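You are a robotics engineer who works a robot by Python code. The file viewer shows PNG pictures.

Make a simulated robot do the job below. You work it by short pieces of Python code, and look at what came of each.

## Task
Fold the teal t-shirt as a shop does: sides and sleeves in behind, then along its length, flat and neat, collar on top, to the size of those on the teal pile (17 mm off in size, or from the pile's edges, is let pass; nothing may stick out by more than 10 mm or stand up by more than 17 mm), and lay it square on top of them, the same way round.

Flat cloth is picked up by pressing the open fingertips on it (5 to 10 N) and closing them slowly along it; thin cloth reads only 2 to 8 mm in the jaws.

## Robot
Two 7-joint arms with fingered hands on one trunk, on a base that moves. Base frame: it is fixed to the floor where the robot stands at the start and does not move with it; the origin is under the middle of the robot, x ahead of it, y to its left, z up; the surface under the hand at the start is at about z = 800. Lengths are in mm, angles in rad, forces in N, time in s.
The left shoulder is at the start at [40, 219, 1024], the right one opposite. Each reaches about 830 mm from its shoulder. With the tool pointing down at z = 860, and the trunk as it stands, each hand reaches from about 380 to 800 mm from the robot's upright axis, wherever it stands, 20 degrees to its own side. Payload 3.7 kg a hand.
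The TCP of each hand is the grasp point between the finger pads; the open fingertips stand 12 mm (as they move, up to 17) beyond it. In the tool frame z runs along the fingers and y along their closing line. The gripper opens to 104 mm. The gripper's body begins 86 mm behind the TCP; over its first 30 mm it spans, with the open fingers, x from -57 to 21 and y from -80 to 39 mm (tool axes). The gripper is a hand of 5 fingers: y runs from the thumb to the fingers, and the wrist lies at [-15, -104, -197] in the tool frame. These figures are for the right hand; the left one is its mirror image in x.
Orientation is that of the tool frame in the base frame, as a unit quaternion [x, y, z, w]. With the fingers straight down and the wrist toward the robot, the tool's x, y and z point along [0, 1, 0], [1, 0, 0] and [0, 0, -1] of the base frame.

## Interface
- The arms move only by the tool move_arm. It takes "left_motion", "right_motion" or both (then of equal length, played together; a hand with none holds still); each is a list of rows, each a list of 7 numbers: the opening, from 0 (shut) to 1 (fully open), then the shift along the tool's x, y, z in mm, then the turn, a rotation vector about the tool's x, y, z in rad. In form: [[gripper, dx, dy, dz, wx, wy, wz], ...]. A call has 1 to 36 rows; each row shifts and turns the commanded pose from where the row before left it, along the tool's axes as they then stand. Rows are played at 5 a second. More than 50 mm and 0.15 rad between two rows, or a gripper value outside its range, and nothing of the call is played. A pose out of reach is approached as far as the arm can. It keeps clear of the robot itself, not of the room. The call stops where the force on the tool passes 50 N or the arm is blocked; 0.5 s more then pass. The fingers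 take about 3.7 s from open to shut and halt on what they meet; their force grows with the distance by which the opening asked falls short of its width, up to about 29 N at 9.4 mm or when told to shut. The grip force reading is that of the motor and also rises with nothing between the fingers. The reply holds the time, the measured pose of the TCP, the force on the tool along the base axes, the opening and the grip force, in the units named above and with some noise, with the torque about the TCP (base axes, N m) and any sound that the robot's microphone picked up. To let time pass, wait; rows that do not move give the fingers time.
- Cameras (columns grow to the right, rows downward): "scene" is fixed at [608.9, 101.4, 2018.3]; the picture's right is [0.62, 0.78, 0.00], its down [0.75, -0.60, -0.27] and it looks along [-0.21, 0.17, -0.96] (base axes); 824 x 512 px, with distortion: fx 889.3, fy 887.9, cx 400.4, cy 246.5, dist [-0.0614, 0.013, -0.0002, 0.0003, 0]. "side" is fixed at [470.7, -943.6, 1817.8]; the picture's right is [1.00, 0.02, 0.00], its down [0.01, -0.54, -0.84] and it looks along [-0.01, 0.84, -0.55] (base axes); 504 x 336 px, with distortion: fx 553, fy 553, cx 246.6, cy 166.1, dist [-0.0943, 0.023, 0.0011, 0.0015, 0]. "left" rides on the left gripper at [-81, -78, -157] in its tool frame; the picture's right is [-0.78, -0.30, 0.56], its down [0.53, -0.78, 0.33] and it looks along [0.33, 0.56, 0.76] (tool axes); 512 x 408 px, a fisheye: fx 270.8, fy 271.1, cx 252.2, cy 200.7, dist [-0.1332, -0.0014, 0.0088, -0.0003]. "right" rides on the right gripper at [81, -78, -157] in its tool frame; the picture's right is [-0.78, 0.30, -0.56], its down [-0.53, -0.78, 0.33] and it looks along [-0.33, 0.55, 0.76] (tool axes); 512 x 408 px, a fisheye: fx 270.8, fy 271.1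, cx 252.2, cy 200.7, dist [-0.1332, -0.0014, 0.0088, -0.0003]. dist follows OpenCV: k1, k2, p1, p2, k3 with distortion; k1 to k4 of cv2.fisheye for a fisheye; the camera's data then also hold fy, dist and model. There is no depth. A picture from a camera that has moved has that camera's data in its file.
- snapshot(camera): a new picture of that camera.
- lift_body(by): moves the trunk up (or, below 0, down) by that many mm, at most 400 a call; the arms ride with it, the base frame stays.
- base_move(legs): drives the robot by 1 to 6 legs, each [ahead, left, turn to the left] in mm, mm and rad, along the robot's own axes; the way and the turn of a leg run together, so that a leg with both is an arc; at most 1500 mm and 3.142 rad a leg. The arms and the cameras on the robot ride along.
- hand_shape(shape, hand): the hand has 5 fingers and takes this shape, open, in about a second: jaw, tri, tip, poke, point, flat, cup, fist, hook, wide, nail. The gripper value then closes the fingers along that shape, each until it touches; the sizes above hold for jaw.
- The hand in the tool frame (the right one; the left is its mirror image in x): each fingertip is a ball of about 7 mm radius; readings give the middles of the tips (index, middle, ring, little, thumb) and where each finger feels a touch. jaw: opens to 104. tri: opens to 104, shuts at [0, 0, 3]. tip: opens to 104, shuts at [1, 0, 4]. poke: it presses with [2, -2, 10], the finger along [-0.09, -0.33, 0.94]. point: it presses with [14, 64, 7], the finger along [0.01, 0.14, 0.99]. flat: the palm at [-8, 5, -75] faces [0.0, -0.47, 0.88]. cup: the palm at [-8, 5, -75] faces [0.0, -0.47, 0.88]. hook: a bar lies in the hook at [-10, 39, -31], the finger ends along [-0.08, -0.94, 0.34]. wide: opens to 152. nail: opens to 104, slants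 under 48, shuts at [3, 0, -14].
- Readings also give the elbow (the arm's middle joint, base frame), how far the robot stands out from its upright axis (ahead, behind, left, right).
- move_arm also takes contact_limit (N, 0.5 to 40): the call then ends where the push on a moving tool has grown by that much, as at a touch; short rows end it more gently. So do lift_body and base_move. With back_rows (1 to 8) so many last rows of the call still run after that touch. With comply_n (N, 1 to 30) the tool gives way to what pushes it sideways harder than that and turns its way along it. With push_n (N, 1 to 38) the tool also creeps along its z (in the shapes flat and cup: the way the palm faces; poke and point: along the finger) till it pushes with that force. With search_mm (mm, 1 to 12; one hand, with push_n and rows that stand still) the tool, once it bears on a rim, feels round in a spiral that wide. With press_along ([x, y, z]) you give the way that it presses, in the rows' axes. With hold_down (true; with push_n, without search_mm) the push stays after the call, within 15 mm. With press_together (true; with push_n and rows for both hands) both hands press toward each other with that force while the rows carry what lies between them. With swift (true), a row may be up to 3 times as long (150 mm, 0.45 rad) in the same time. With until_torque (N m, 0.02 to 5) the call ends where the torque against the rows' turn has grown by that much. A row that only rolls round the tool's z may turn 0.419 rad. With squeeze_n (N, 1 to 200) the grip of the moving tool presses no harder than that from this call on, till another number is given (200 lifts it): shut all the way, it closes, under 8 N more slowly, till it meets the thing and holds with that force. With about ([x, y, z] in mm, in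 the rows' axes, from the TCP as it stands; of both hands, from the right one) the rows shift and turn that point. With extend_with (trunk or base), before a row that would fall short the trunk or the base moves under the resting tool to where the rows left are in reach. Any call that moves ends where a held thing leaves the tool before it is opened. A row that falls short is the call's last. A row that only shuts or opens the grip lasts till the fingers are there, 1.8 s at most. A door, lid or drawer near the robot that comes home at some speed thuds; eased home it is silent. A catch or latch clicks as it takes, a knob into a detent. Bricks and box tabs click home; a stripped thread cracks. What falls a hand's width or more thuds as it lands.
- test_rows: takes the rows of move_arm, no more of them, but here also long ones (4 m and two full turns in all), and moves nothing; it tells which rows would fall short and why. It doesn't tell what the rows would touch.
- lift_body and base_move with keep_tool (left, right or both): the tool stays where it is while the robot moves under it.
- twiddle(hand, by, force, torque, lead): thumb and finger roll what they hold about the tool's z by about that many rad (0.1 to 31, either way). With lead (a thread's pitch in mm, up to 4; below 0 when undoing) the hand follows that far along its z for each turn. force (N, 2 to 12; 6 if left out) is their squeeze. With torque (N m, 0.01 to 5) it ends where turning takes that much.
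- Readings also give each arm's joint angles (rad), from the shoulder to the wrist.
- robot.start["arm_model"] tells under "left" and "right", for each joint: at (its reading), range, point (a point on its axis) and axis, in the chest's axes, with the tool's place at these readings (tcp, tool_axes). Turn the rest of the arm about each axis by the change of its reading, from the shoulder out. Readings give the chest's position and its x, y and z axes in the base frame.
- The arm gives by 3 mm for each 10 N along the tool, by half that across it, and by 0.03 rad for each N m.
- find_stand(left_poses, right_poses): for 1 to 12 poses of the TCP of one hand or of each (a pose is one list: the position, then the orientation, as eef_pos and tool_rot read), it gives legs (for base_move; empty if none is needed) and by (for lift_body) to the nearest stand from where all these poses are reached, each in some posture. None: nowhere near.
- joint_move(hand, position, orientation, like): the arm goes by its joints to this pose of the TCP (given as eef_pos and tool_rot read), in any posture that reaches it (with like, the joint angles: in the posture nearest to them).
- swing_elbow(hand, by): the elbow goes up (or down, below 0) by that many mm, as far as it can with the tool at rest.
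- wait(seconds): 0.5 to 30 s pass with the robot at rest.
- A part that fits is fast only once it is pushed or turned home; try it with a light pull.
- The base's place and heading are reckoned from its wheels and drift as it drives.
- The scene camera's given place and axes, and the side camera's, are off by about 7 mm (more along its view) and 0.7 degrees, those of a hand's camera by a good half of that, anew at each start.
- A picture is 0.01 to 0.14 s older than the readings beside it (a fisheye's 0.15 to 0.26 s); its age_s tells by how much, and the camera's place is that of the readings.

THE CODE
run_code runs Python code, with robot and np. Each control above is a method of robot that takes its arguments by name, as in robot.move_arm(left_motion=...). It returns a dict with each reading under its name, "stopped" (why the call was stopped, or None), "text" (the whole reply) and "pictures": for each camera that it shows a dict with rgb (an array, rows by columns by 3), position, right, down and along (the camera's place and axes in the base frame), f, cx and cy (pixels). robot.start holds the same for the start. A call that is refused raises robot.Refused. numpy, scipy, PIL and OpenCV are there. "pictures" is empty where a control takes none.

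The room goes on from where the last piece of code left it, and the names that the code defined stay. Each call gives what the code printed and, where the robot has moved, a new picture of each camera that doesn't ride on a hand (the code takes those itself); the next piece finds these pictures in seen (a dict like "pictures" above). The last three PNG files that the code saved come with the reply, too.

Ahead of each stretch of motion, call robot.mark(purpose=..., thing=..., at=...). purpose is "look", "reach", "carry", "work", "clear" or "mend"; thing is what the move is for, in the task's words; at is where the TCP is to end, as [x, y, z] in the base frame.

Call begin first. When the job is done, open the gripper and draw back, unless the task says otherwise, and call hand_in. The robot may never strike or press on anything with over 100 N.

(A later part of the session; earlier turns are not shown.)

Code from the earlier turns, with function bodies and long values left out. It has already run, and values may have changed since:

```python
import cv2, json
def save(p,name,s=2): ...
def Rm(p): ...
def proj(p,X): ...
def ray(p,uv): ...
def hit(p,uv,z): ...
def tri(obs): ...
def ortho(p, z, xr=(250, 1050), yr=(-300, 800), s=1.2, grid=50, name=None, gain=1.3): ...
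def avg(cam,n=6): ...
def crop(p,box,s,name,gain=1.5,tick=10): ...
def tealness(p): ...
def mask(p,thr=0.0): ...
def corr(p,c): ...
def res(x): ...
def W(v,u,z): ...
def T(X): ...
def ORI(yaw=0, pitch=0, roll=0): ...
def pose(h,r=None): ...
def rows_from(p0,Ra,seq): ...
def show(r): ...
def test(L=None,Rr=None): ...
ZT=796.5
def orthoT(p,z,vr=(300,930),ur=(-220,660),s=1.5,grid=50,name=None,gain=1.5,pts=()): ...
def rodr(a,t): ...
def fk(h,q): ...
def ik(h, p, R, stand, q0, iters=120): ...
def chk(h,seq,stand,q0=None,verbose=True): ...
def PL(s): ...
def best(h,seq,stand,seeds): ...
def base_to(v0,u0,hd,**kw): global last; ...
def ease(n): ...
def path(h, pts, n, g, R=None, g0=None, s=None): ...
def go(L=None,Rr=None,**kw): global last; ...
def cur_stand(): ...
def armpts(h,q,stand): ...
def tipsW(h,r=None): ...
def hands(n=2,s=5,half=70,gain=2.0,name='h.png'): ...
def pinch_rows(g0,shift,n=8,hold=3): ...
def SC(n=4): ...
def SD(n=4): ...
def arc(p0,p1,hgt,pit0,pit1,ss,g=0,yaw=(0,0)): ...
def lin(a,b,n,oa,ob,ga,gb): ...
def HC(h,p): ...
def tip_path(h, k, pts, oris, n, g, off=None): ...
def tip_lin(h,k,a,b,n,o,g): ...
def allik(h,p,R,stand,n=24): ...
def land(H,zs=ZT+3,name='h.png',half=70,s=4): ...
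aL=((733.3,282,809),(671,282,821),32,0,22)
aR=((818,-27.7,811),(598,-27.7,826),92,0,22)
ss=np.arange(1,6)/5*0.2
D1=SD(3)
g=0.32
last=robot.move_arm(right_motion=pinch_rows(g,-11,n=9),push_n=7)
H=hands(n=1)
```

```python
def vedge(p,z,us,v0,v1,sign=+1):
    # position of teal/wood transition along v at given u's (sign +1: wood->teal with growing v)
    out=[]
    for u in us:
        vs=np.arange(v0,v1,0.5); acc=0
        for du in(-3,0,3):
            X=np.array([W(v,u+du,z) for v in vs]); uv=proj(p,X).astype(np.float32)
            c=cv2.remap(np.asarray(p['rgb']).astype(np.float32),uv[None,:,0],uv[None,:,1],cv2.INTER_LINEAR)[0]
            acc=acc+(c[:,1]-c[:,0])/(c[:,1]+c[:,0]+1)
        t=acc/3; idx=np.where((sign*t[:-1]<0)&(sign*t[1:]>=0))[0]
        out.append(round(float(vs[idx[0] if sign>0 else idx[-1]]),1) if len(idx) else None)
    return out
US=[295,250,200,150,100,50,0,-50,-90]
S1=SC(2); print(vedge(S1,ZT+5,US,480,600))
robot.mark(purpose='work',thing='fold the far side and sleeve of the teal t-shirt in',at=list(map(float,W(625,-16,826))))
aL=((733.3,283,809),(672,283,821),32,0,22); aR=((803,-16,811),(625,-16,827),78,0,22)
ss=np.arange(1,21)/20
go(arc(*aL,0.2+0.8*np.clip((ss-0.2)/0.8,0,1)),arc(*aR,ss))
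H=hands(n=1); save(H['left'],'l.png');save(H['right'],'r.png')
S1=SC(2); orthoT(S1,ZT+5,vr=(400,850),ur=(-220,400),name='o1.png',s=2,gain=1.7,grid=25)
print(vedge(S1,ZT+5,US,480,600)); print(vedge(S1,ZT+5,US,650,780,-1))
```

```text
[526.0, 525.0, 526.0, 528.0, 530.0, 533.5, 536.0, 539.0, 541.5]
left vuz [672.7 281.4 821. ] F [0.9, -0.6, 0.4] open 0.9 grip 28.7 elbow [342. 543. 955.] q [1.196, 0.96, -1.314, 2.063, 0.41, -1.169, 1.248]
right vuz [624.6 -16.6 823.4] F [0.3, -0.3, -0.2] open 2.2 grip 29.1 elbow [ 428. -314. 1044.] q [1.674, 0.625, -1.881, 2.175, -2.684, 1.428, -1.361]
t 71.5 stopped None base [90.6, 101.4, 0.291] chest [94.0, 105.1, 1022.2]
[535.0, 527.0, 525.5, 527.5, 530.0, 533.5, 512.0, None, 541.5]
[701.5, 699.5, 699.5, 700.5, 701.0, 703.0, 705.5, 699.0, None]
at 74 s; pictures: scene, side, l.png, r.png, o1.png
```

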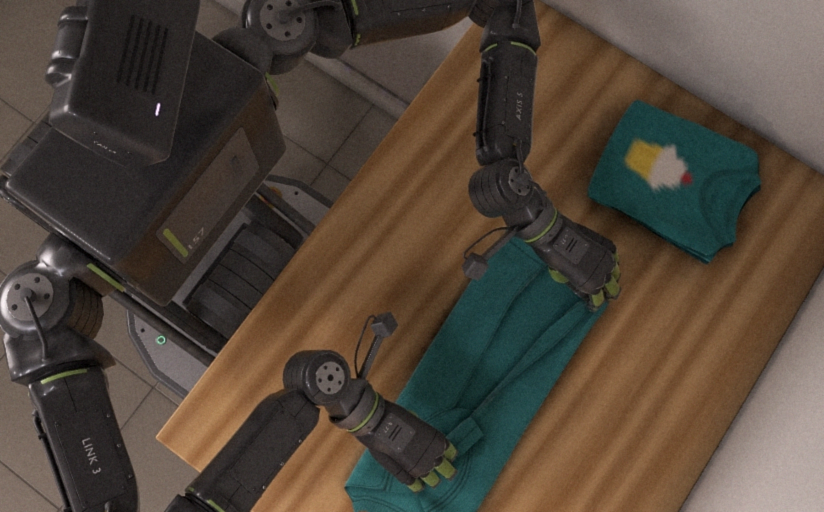

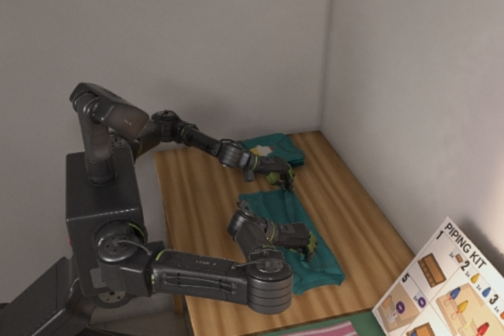

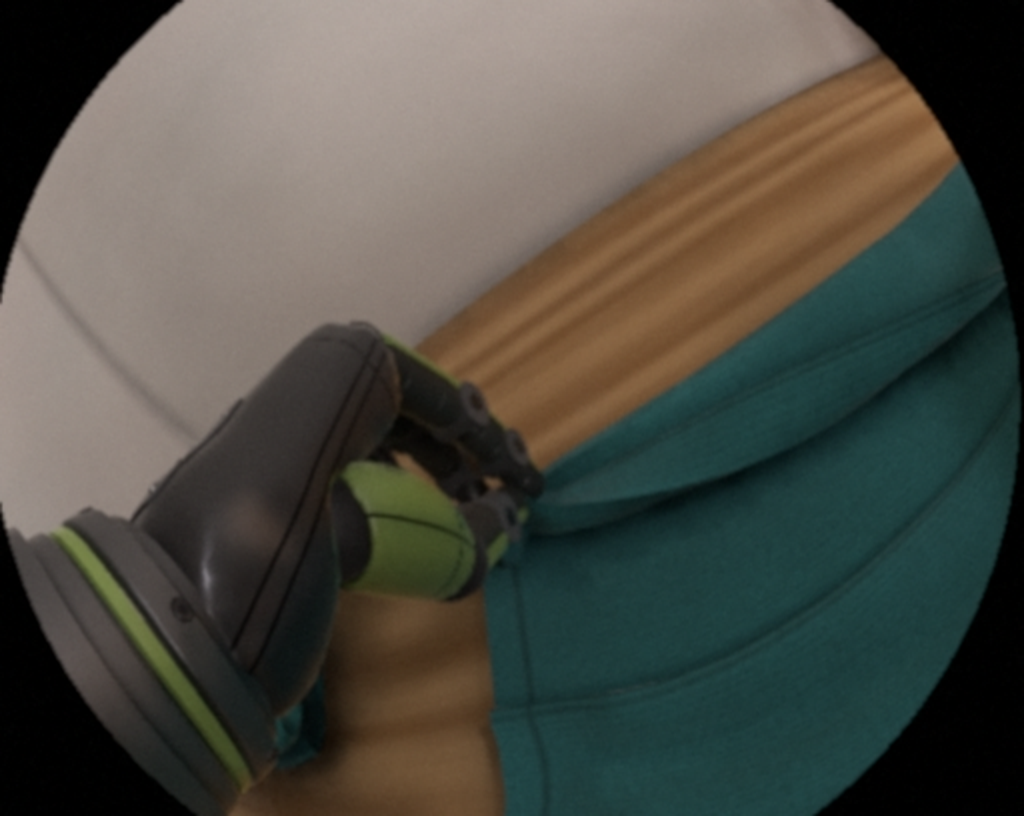

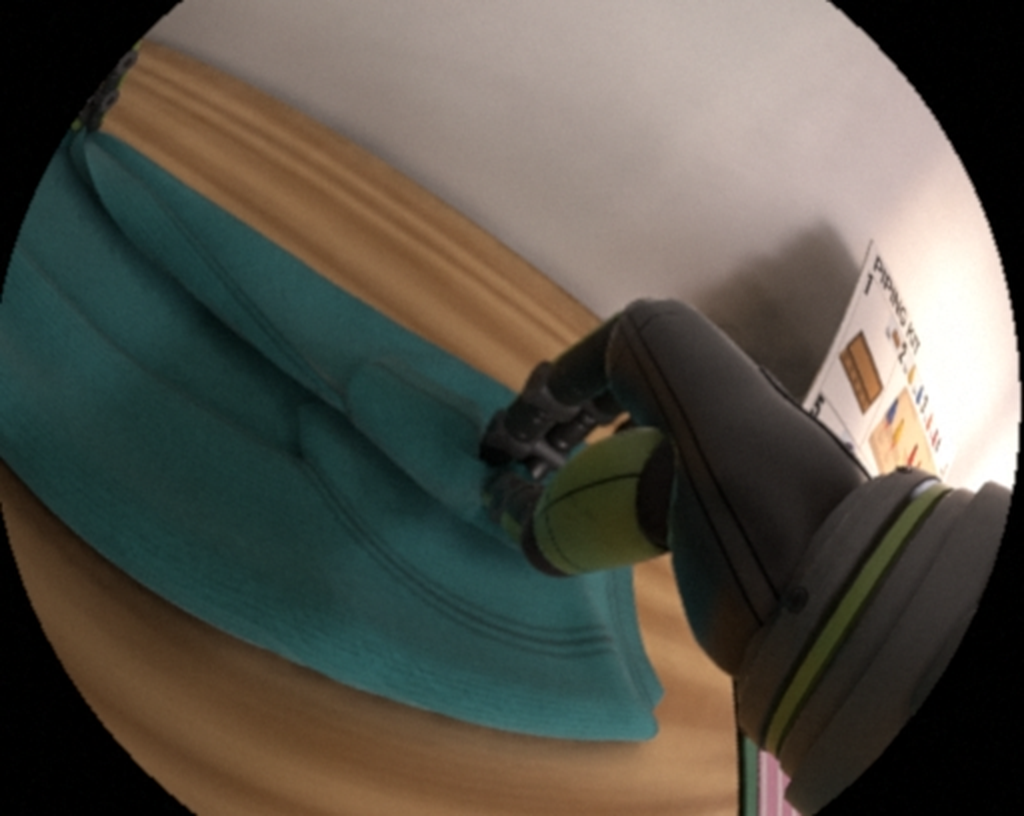

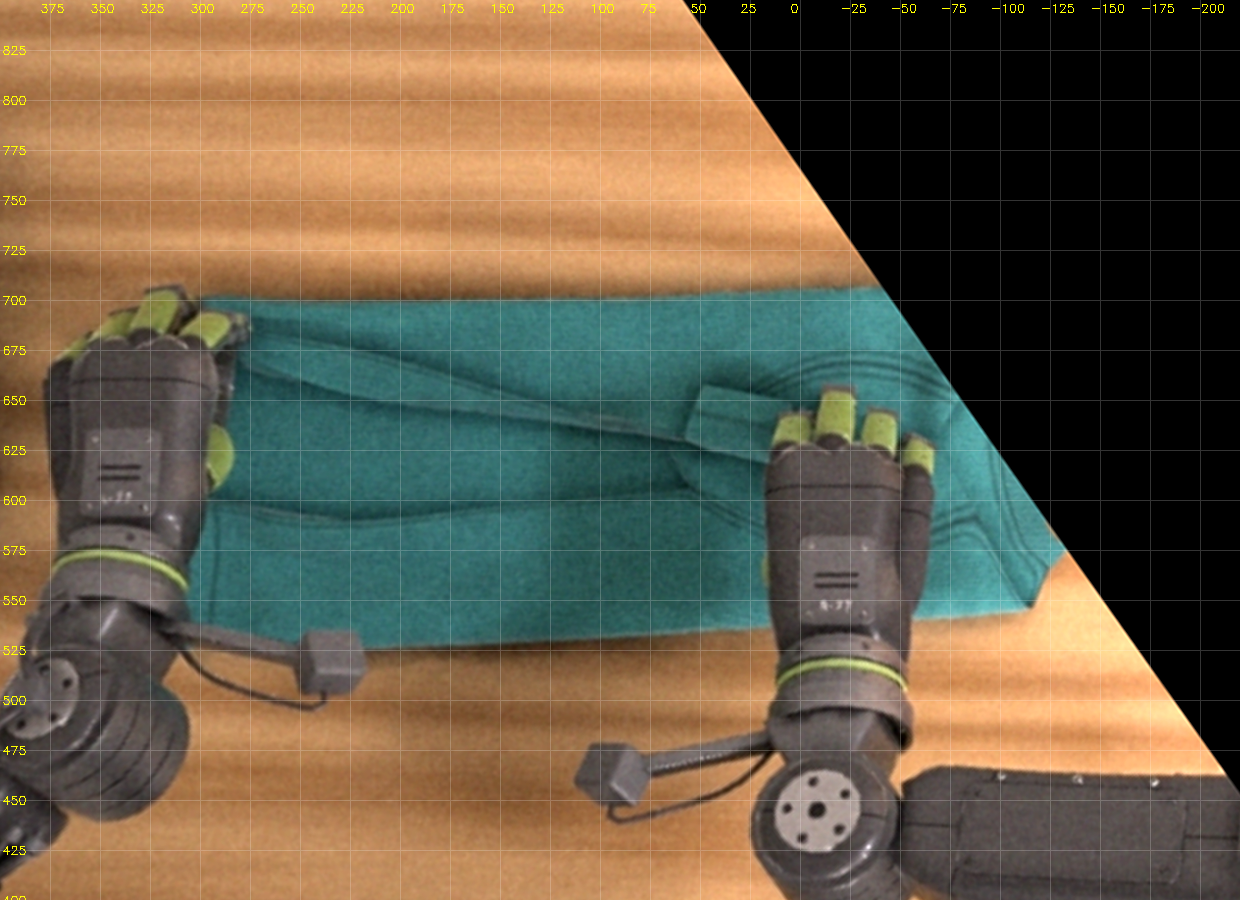

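```python
robot.mark(purpose='work',thing='let go of the far flap and get behind its turned-back edges',at=list(map(float,W(648,-16,836))))
L=lin((672.5,282,821),(672.5,282,821),2,(0,22),(0,22),0,0)+lin((672.5,282,821),(675,282,823),3,(0,22),(0,18),0,.14)+lin((675,282,823),(686,278,836),6,(0,18),(0,-10),.14,.36)
Rr=lin((624.6,-16.5,824),(632,-16.5,826),2,(0,22),(0,20),0,0)+lin((632,-16.5,826),(635,-16.5,828),3,(0,20),(0,16),0,.14)+lin((635,-16.5,828),(652,-14,843),6,(0,16),(0,-10),.14,.36)
go(L,Rr)
H={h:avg(h,2) for h in('left','right')}; land(H,zs=ZT+14); save(H['left'],'l.png');save(H['right'],'r.png')
S1=SC(2); print(vedge(S1,ZT+5,US,480,600)); print(vedge(S1,ZT+5,US,650,780,-1))
```

```text
left vuz [686.2 279.  834.7] F [0.6, -0.4, -0.1] open 35.2 grip 0.1 elbow [405. 490. 993.] q [1.424, 0.724, -1.274, 1.576, 1.119, -1.442, 0.808]
right vuz [652.8 -15.  842.7] F [0.1, 0.2, -0.6] open 37.0 grip 0.1 elbow [ 438. -286. 1080.] q [1.784, 0.527, -1.754, 1.677, -1.845, 1.286, -1.925]
t 77.3 stopped None base [90.6, 101.4, 0.291] chest [94.9, 105.3, 1023.3]
left [[711.3, 272.9, 826.4], [711.1, 290.0, 826.2], [710.9, 306.9, 829.4], [715.8, 321.8, 841.5], [659.3, 278.7, 836.4]]
right [[677.7, -8.3, 834.4], [677.7, -25.6, 834.5], [679.0, -42.4, 838.3], [682.8, -57.3, 850.0], [626.2, -15.1, 844.3]]
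[526.0, 525.0, 526.0, 528.0, 530.0, 534.0, None, None, 580.5]
[702.0, 700.5, 701.0, 702.0, 702.5, 704.5, None, None, None]
at 77 s; pictures: scene, side, h.png, l.png, r.png
```

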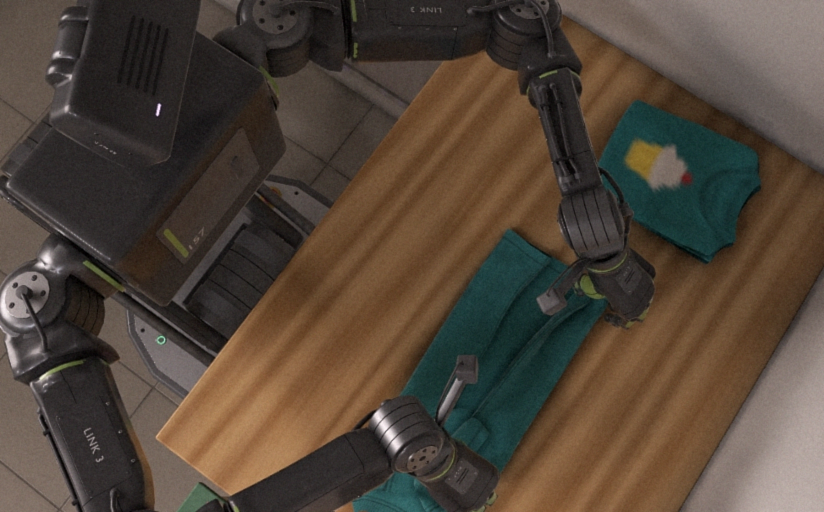

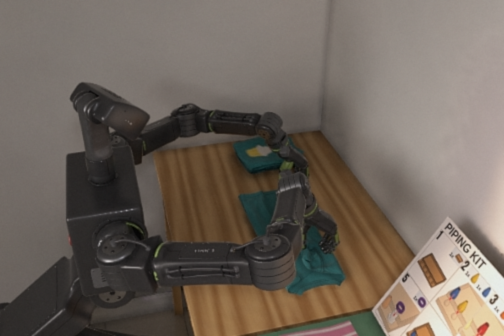

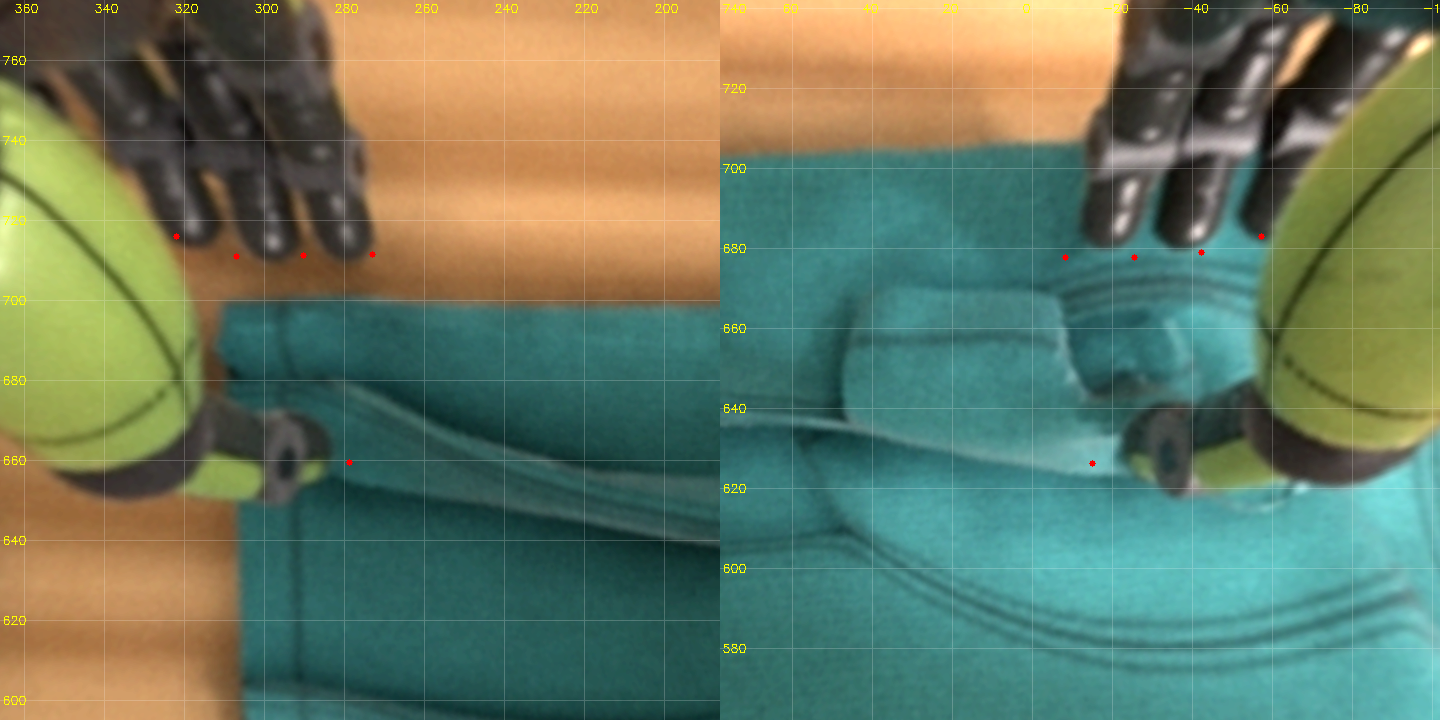

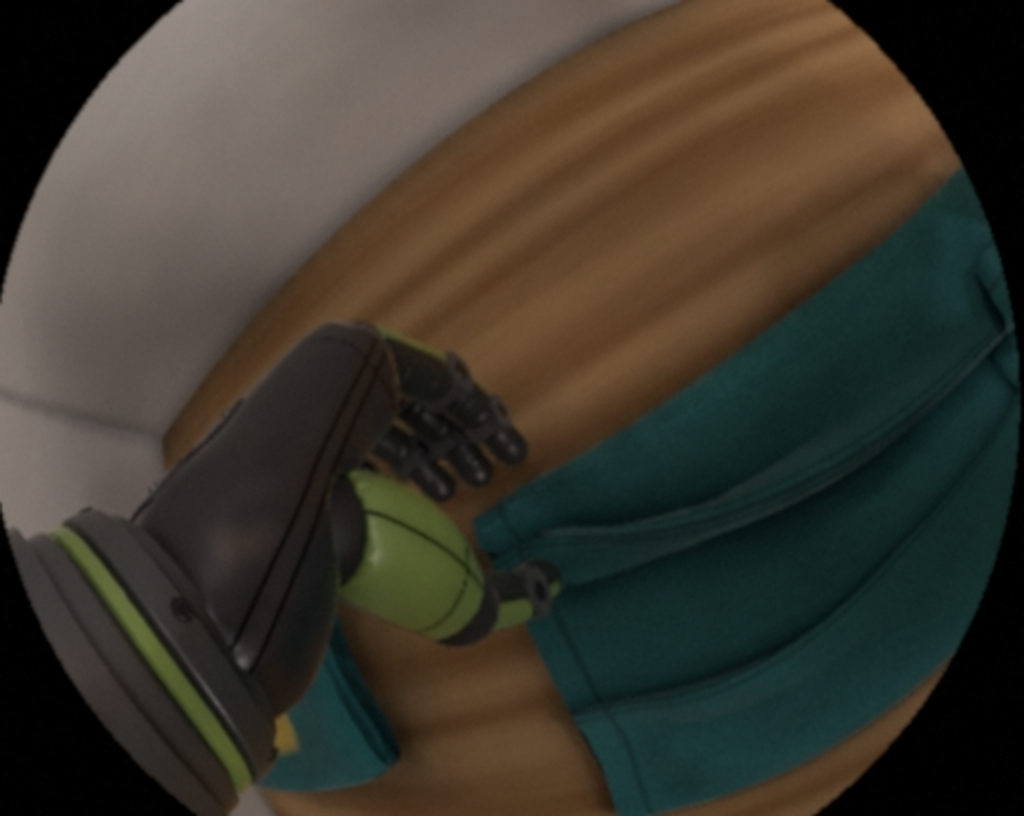

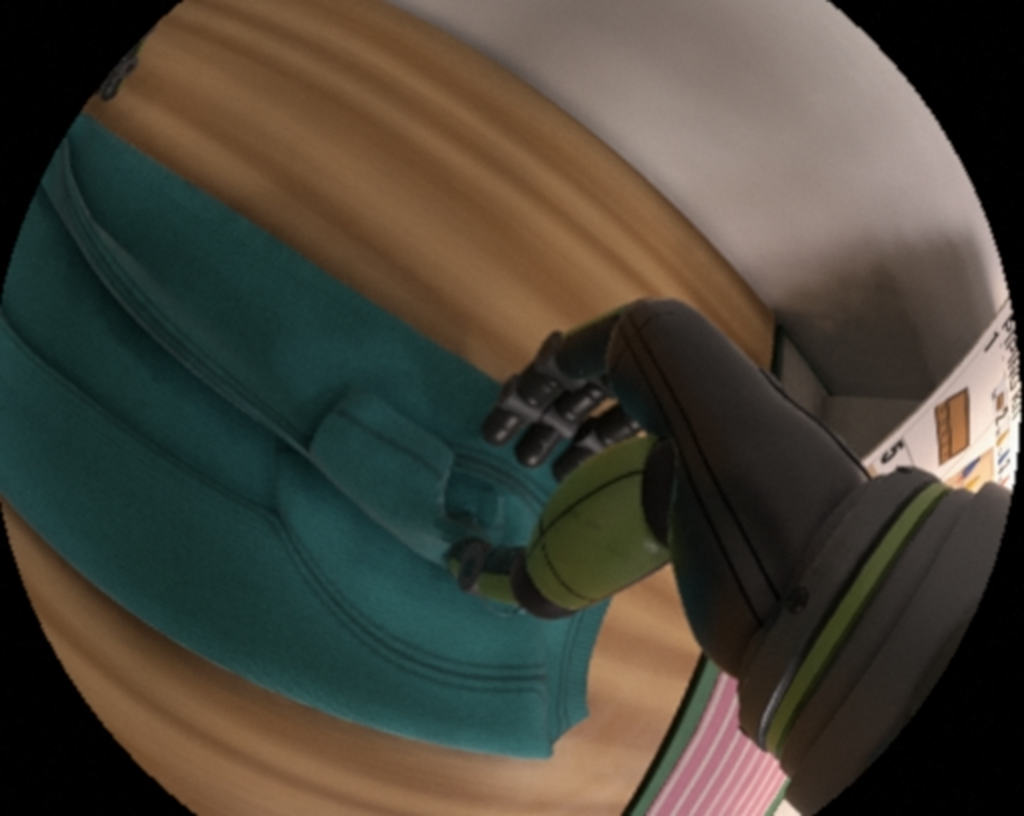

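```python
robot.mark(purpose='work',thing='smooth out the far edge and sleeve',at=list(map(float,W(600,258,824))))
L=tip_path('left',0,[(708,256,820),(700,252,816.5)],[(0,-10)]*3,4,.36)+tip_lin('left',0,(700,252,816.5),(655,252,816),8,(0,-10),.36)
Rr=tip_path('right',0,[(686,10,828),(682,16,819)],[(0,-10)]*3,4,.36)+tip_lin('right',0,(682,16,819),(630,14,819),8,(0,-10),.36)
go(L,Rr)
H={h:avg(h,2) for h in('left','right')}; land(H,zs=ZT+14); save(H['left'],'l.png');save(H['right'],'r.png')
S1=SC(2); print(vedge(S1,ZT+5,US,480,600)); print(vedge(S1,ZT+5,US,650,780,-1))
```

```text
left vuz [630.2 257.3 825.4] F [0.2, -0.7, 0.4] open 35.2 grip 0.3 elbow [391. 504. 986.] q [1.382, 0.782, -1.274, 1.829, 1.084, -1.51, 0.988]
right vuz [604.9   8.  828.1] F [0.5, 0.0, -0.4] open 37.0 grip 0.1 elbow [ 441. -283. 1079.] q [1.773, 0.513, -1.765, 1.847, -1.895, 1.333, -1.744]
t 80.9 stopped None base [90.6, 101.4, 0.291] chest [94.5, 105.3, 1024.3]
left [[655.3, 251.3, 817.0], [655.1, 268.4, 816.9], [655.6, 285.4, 820.8], [659.7, 300.1, 832.4], [603.3, 257.0, 827.2]]
right [[629.8, 14.6, 819.6], [629.7, -2.7, 819.8], [631.0, -19.5, 823.7], [635.0, -34.2, 835.4], [578.3, 7.9, 829.9]]
[525.5, 525.0, 525.5, 537.0, 545.5, 552.5, 586.5, 538.5, 541.5]
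[None, 679.5, 685.5, 691.0, 695.5, 698.5, 701.0, 699.0, None]
at 81 s; pictures: scene, side, h.png, l.png, r.png
```

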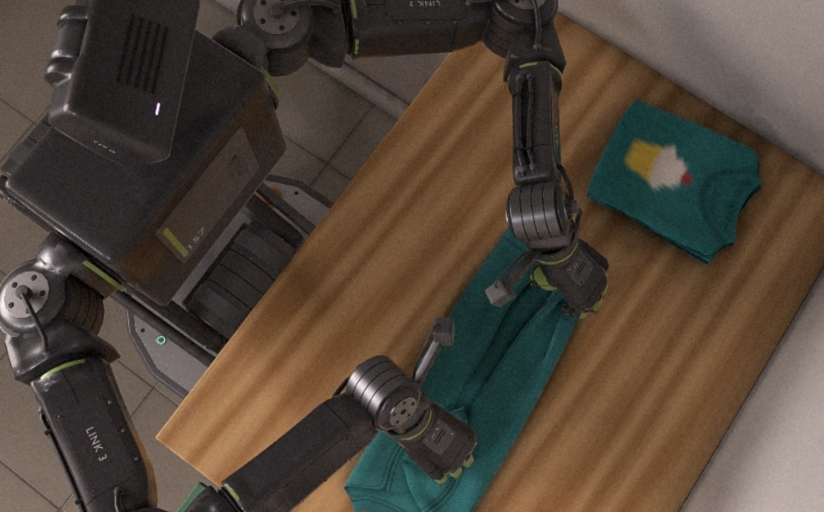

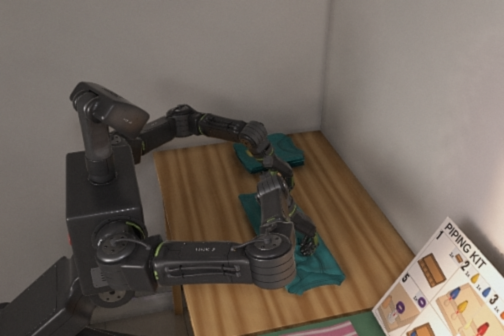

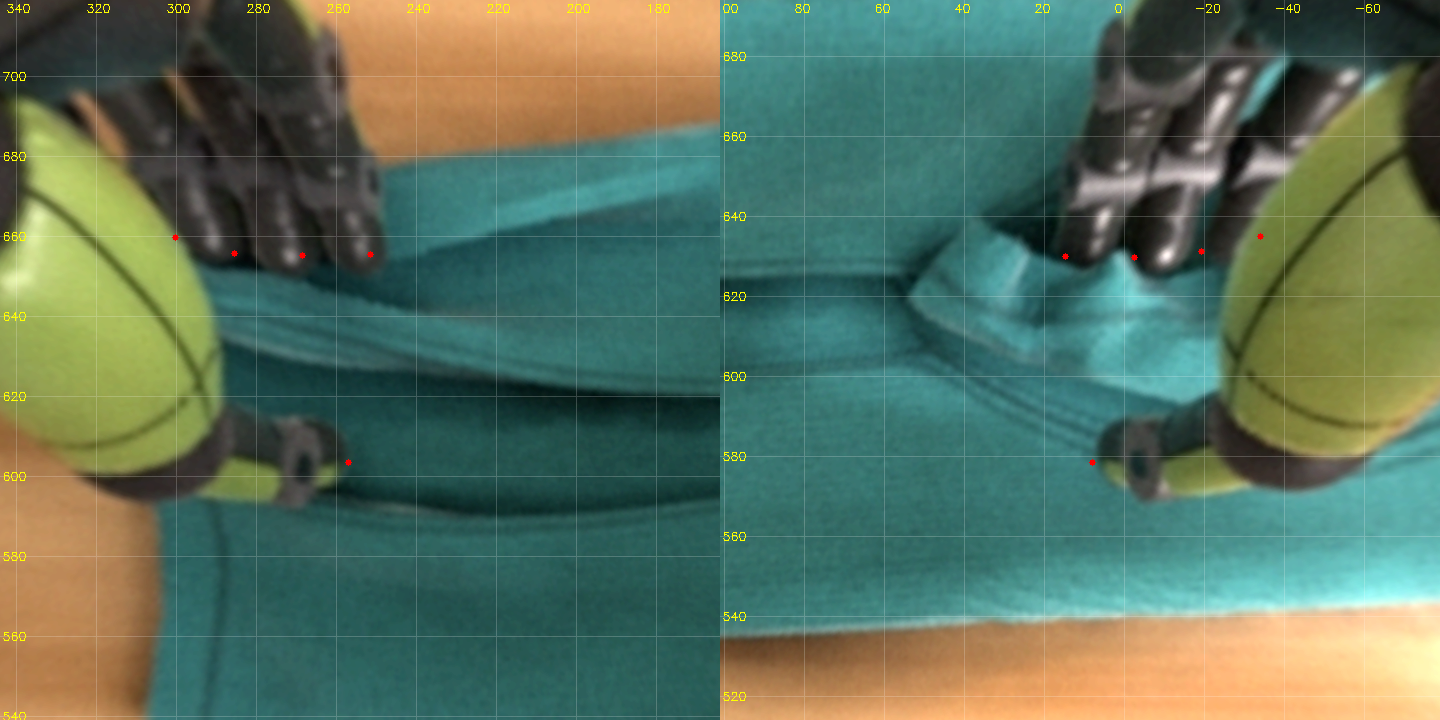

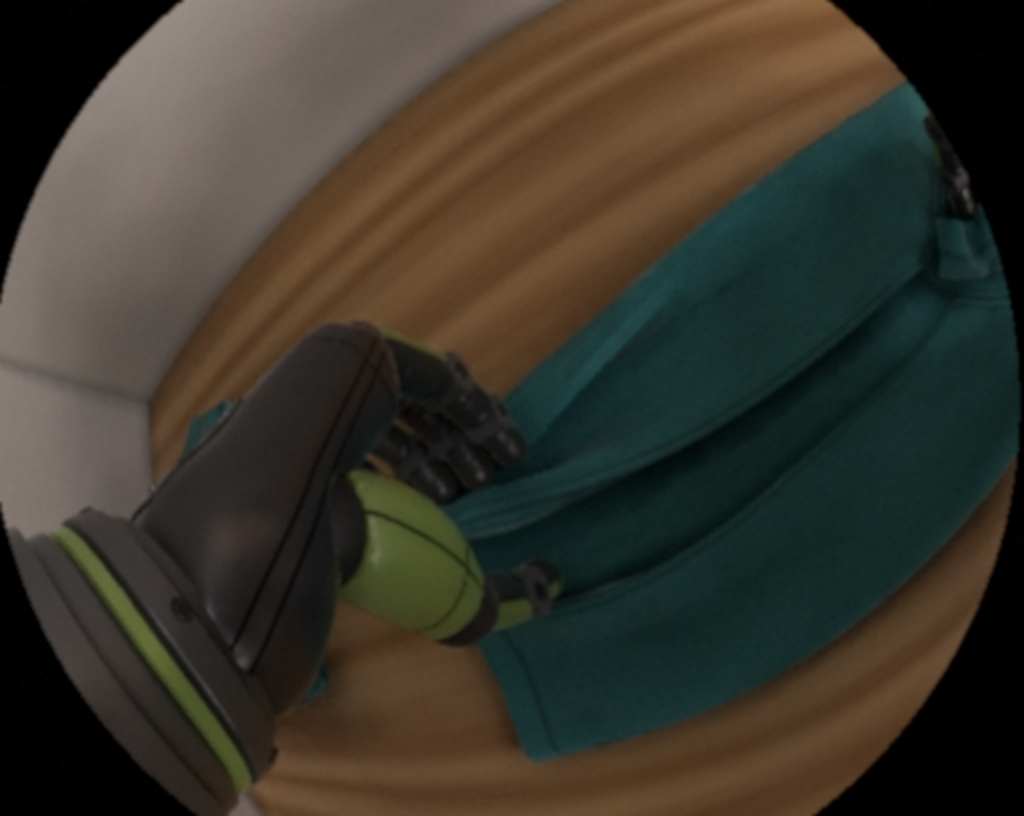

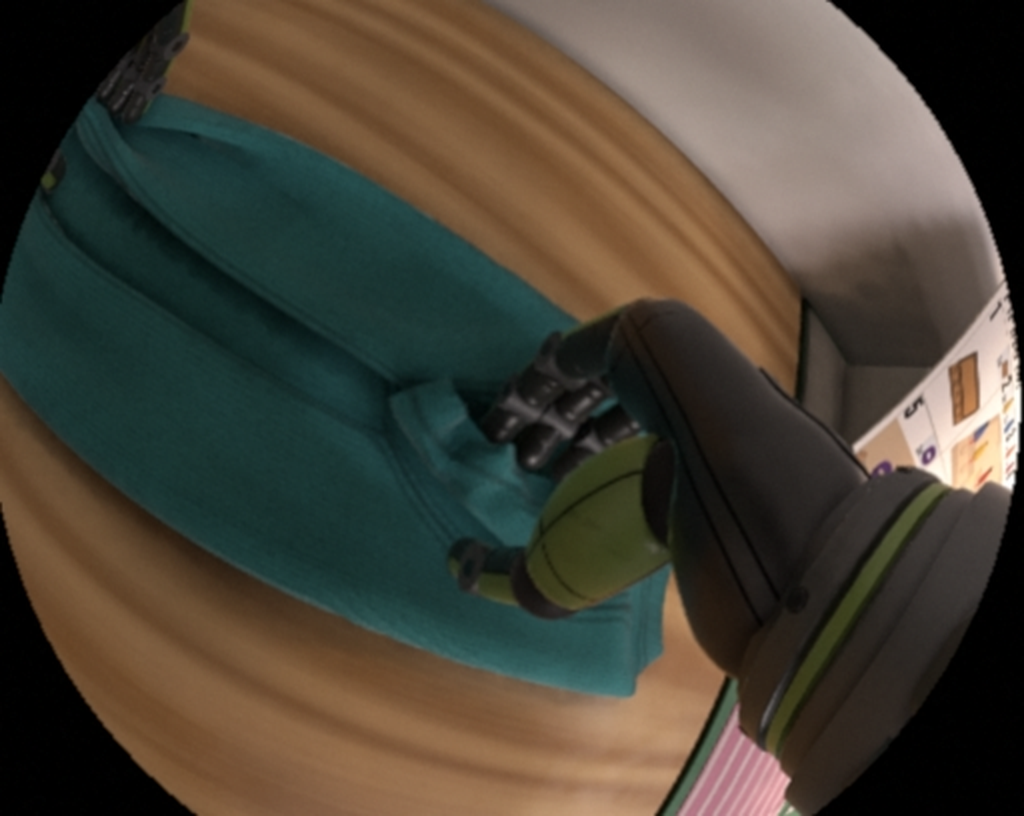

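```python
robot.mark(purpose='mend',thing='far fold at the hem, pushed in too far',at=list(map(float,W(653,257,821))))
R=ORI(0,-10); d=R.inv().apply(W(23/8,0,0)).tolist(); dn=R.inv().apply([0,0,-1.]).tolist()
last=robot.move_arm(left_motion=[[.36,0,0,0,0,0,0]]*4+[[.36,*d,0,0,0]]*8,push_n=2,press_along=dn); show(last)
H={h:avg(h,2) for h in('left','right')}; land(H,zs=ZT+14); save(H['left'],'l.png');save(H['right'],'r.png')
S1=SC(2); print(vedge(S1,ZT+5,US,480,600)); print(vedge(S1,ZT+5,US,650,780,-1))
```

```text
left vuz [653.5 257.7 819.5] F [-0.6, -0.8, 1.2] open 36.1 grip 0.1 elbow [400. 494. 983.] q [1.377, 0.742, -1.276, 1.728, 1.072, -1.477, 0.932]
right vuz [604.9   8.2 828.1] F [0.5, 0.1, -0.4] open 37.0 grip 0.0 elbow [ 441. -283. 1079.] q [1.773, 0.513, -1.765, 1.847, -1.895, 1.333, -1.744]
t 83.8 stopped None base [90.6, 101.4, 0.291] chest [94.4, 105.2, 1024.3]
left [[677.1, 253.3, 810.8], [678.4, 268.7, 811.0], [678.8, 285.7, 814.9], [683.0, 300.5, 826.5], [626.6, 257.3, 821.3]]
right [[629.7, 14.7, 819.6], [629.7, -2.6, 819.8], [631.0, -19.3, 823.7], [634.9, -34.1, 835.4], [578.3, 8.0, 829.9]]
[540.5, 537.5, 536.5, 538.0, 545.5, 552.5, 586.0, 538.5, 538.0]
[None, 698.0, 697.5, 698.0, 699.5, 701.0, 701.5, 699.0, None]
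at 84 s; pictures: scene, side, h.png, l.png, r.png
```

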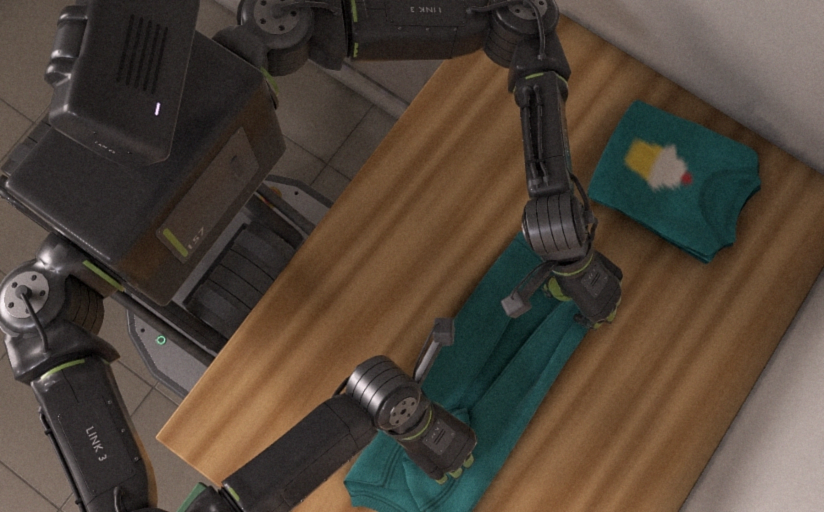

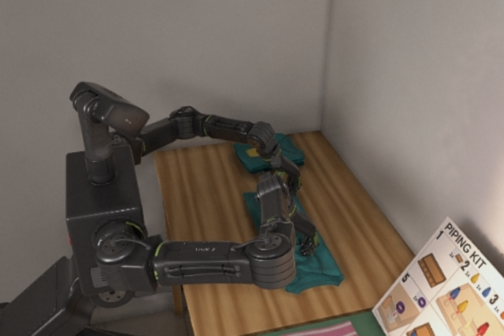

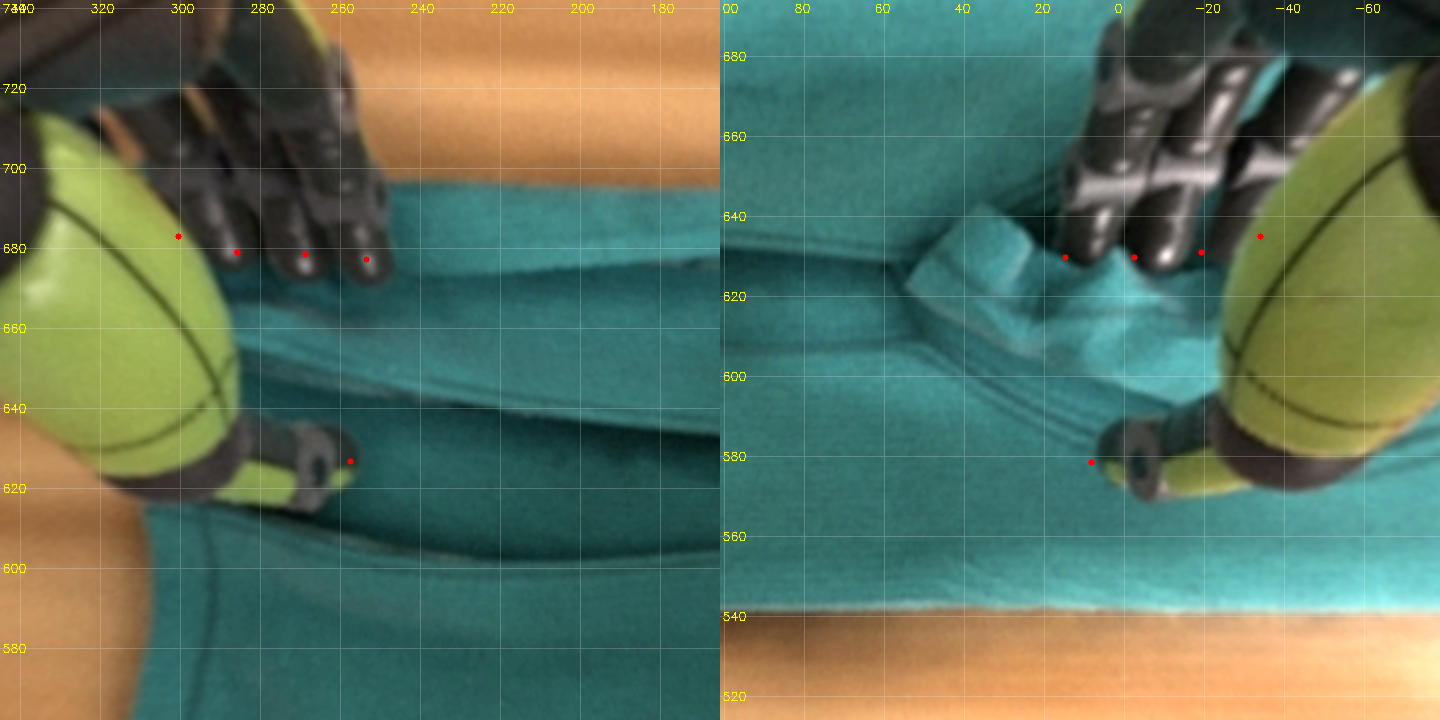

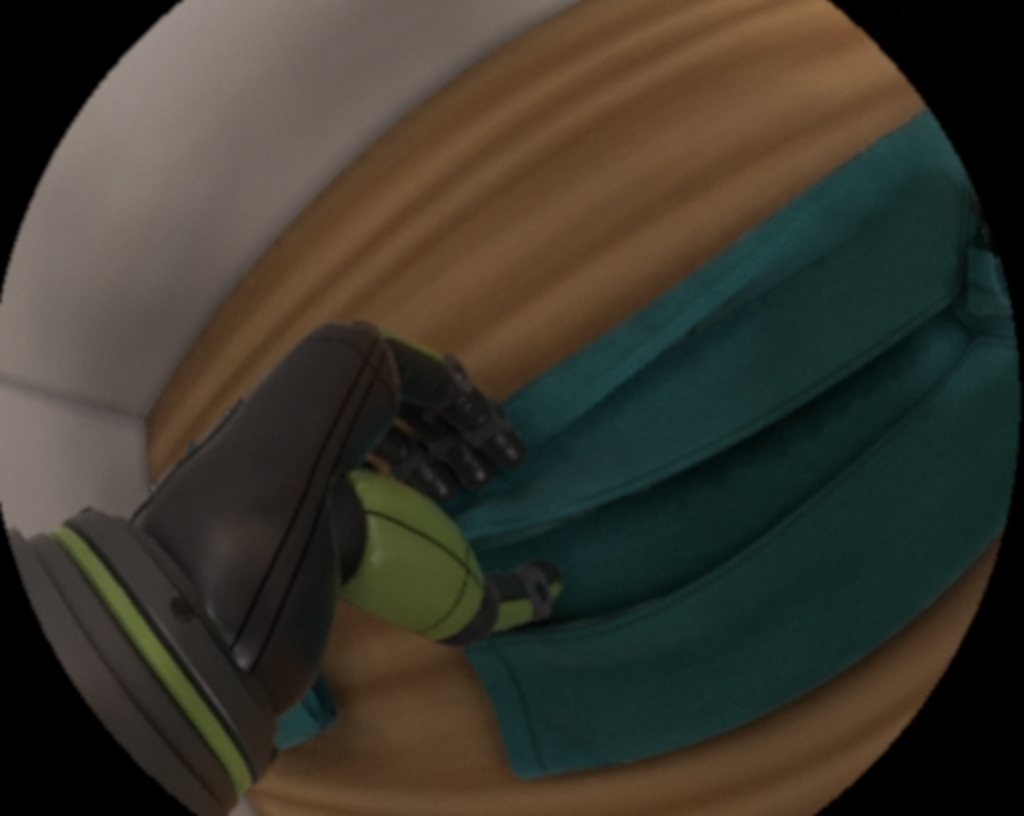

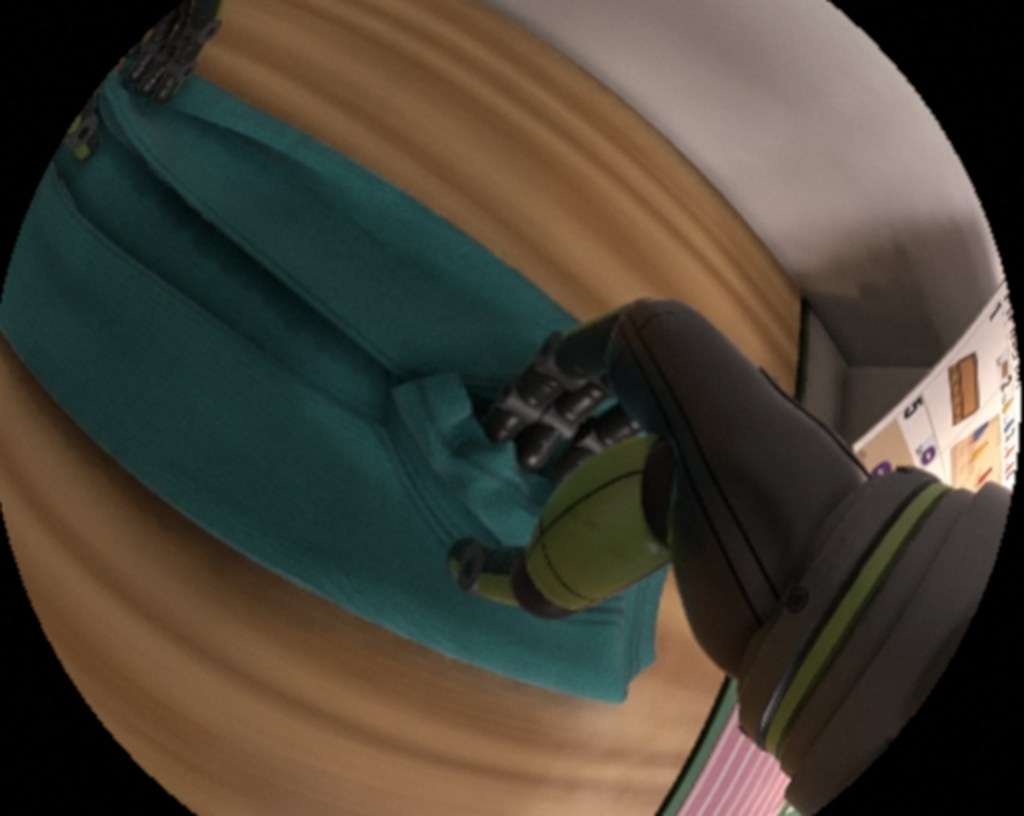

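```python
H={h:avg(h,5) for h in('left','right')}
crop(H['right'],(170,160,300,310),7,'r.png',2.2); crop(H['left'],(200,150,400,340),5,'l.png',2.6)
D1=SD(6); crop(D1,(230,180,360,305),7,'s.png',2.0)
```

```text
at 84 s; pictures: r.png, l.png, s.png
```

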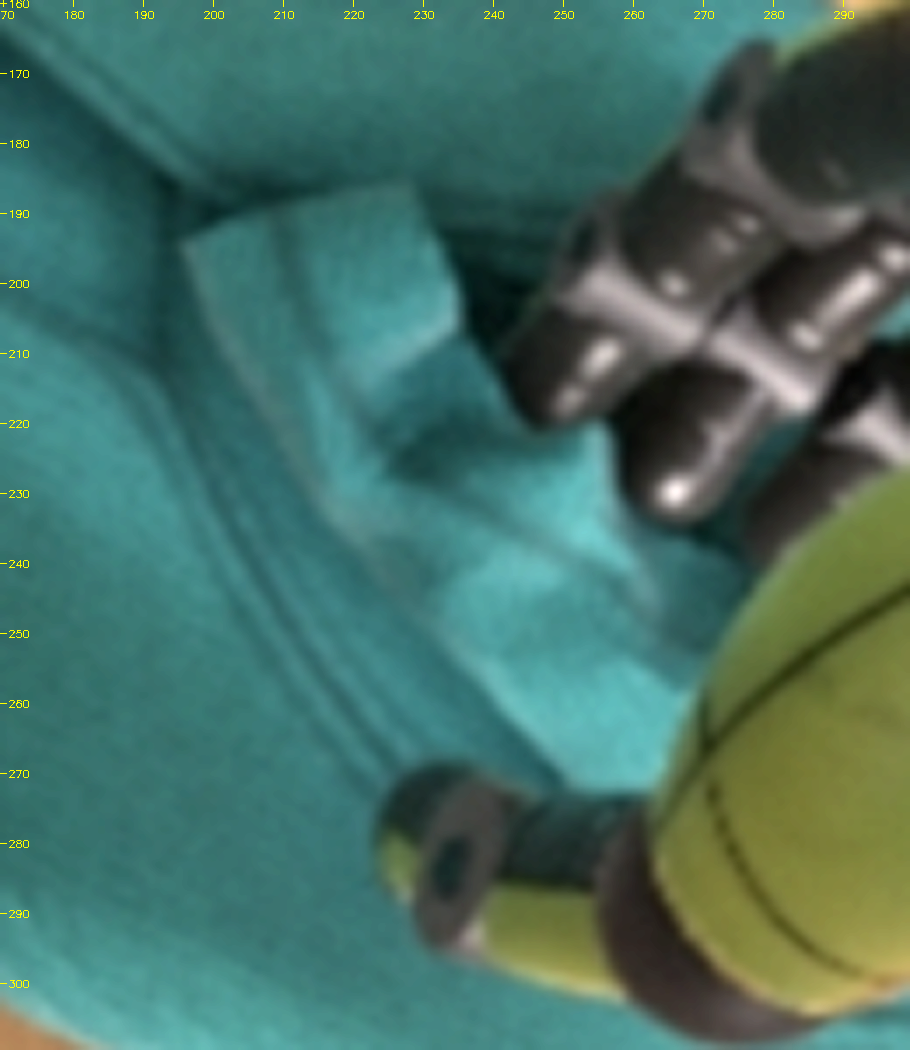

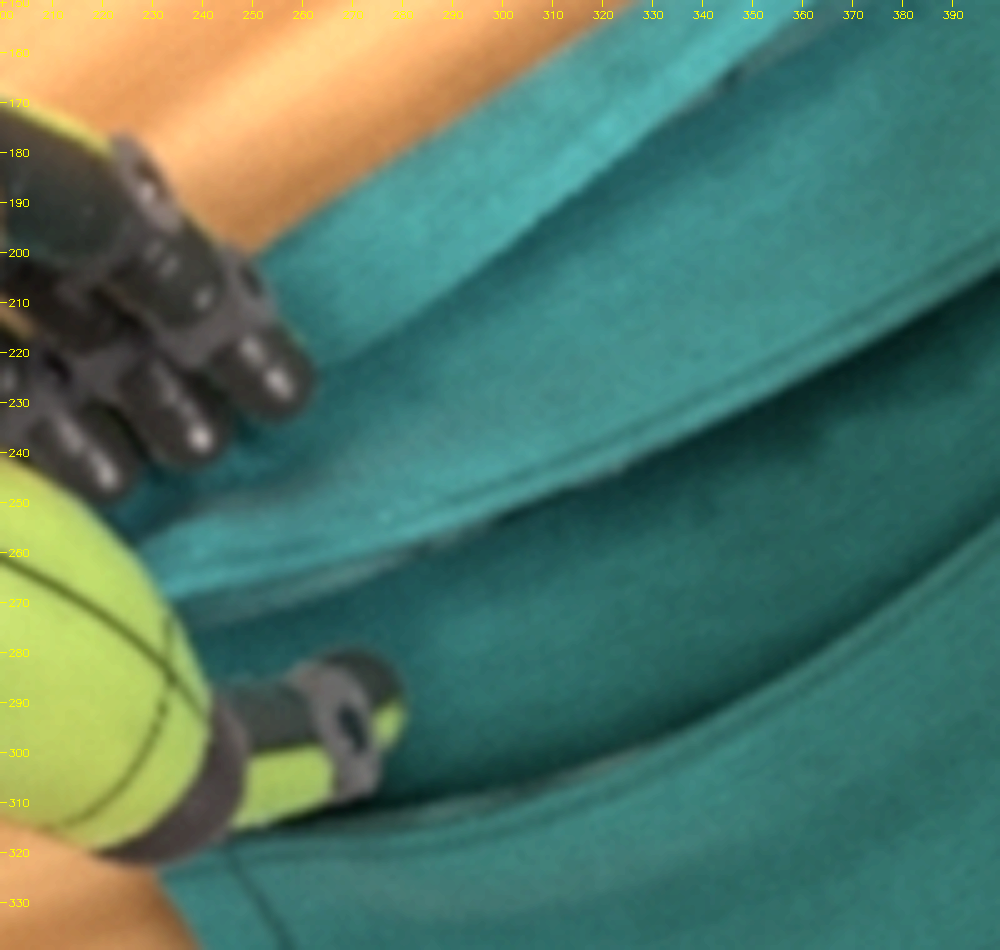

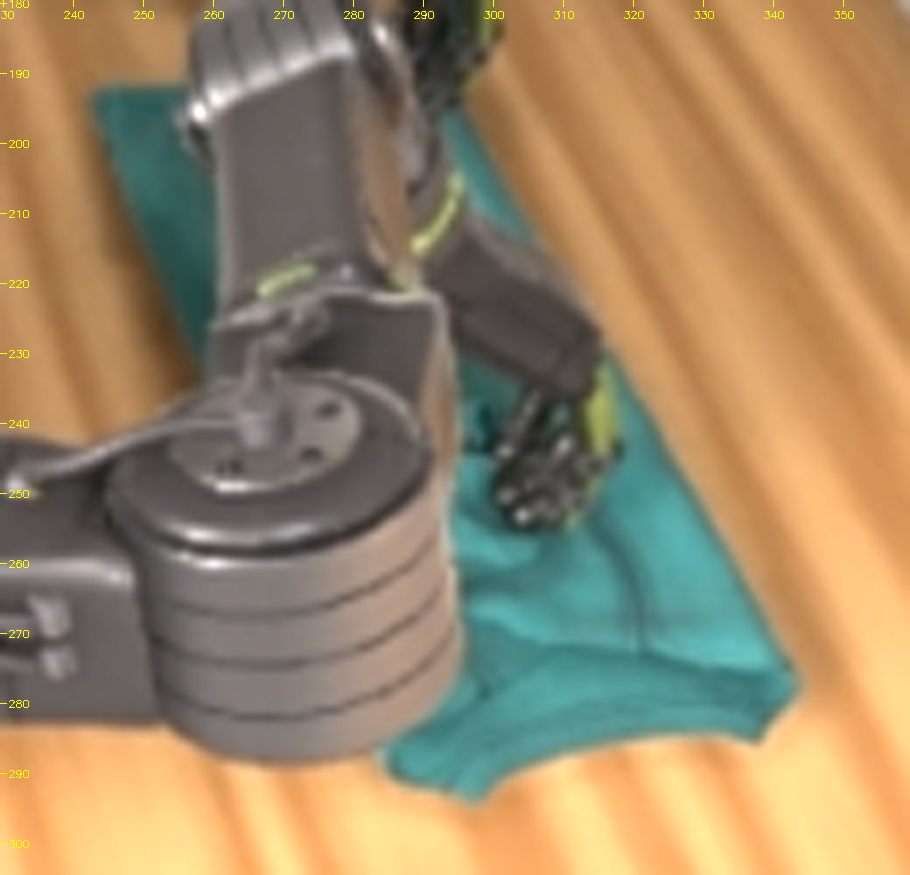

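```python
robot.mark(purpose='mend',thing='turned-back cuff of the far sleeve',at=list(map(float,W(567,-2,828))))
Rr=tip_lin('right',0,(629.7,14.7,819.6),(592,6,819.5),8,(0,-10),.36)
go(None,Rr)
H={h:avg(h,3) for h in('right',)}; land(H,zs=ZT+18); crop(H['right'],(170,160,300,310),7,'r.png',2.2)
S1=SC(2); print(vedge(S1,ZT+5,US,480,600)); print(vedge(S1,ZT+5,US,650,780,-1))
```

```text
left vuz [653.4 257.8 819.4] F [-0.5, -1.0, 1.4] open 37.2 grip 0.1 elbow [400. 494. 983.] q [1.377, 0.742, -1.276, 1.728, 1.07, -1.477, 0.934]
right vuz [567.3  -1.2 828. ] F [-0.1, 0.2, -0.5] open 37.0 grip 0.0 elbow [ 431. -300. 1081.] q [1.787, 0.574, -1.765, 2.009, -1.913, 1.374, -1.648]
t 85.9 stopped None base [90.6, 101.4, 0.291] chest [94.3, 105.0, 1024.3]
right [[592.2, 5.4, 819.5], [592.1, -11.9, 819.7], [593.4, -28.7, 823.6], [597.3, -43.5, 835.3], [540.7, -1.3, 829.8]]
[541.0, 537.5, 536.5, 536.0, 536.5, 537.5, 544.0, 537.5, 538.0]
[None, 698.5, 697.5, 698.0, 699.5, 701.0, 701.0, 699.0, None]
at 86 s; pictures: scene, side, h.png, r.png
```

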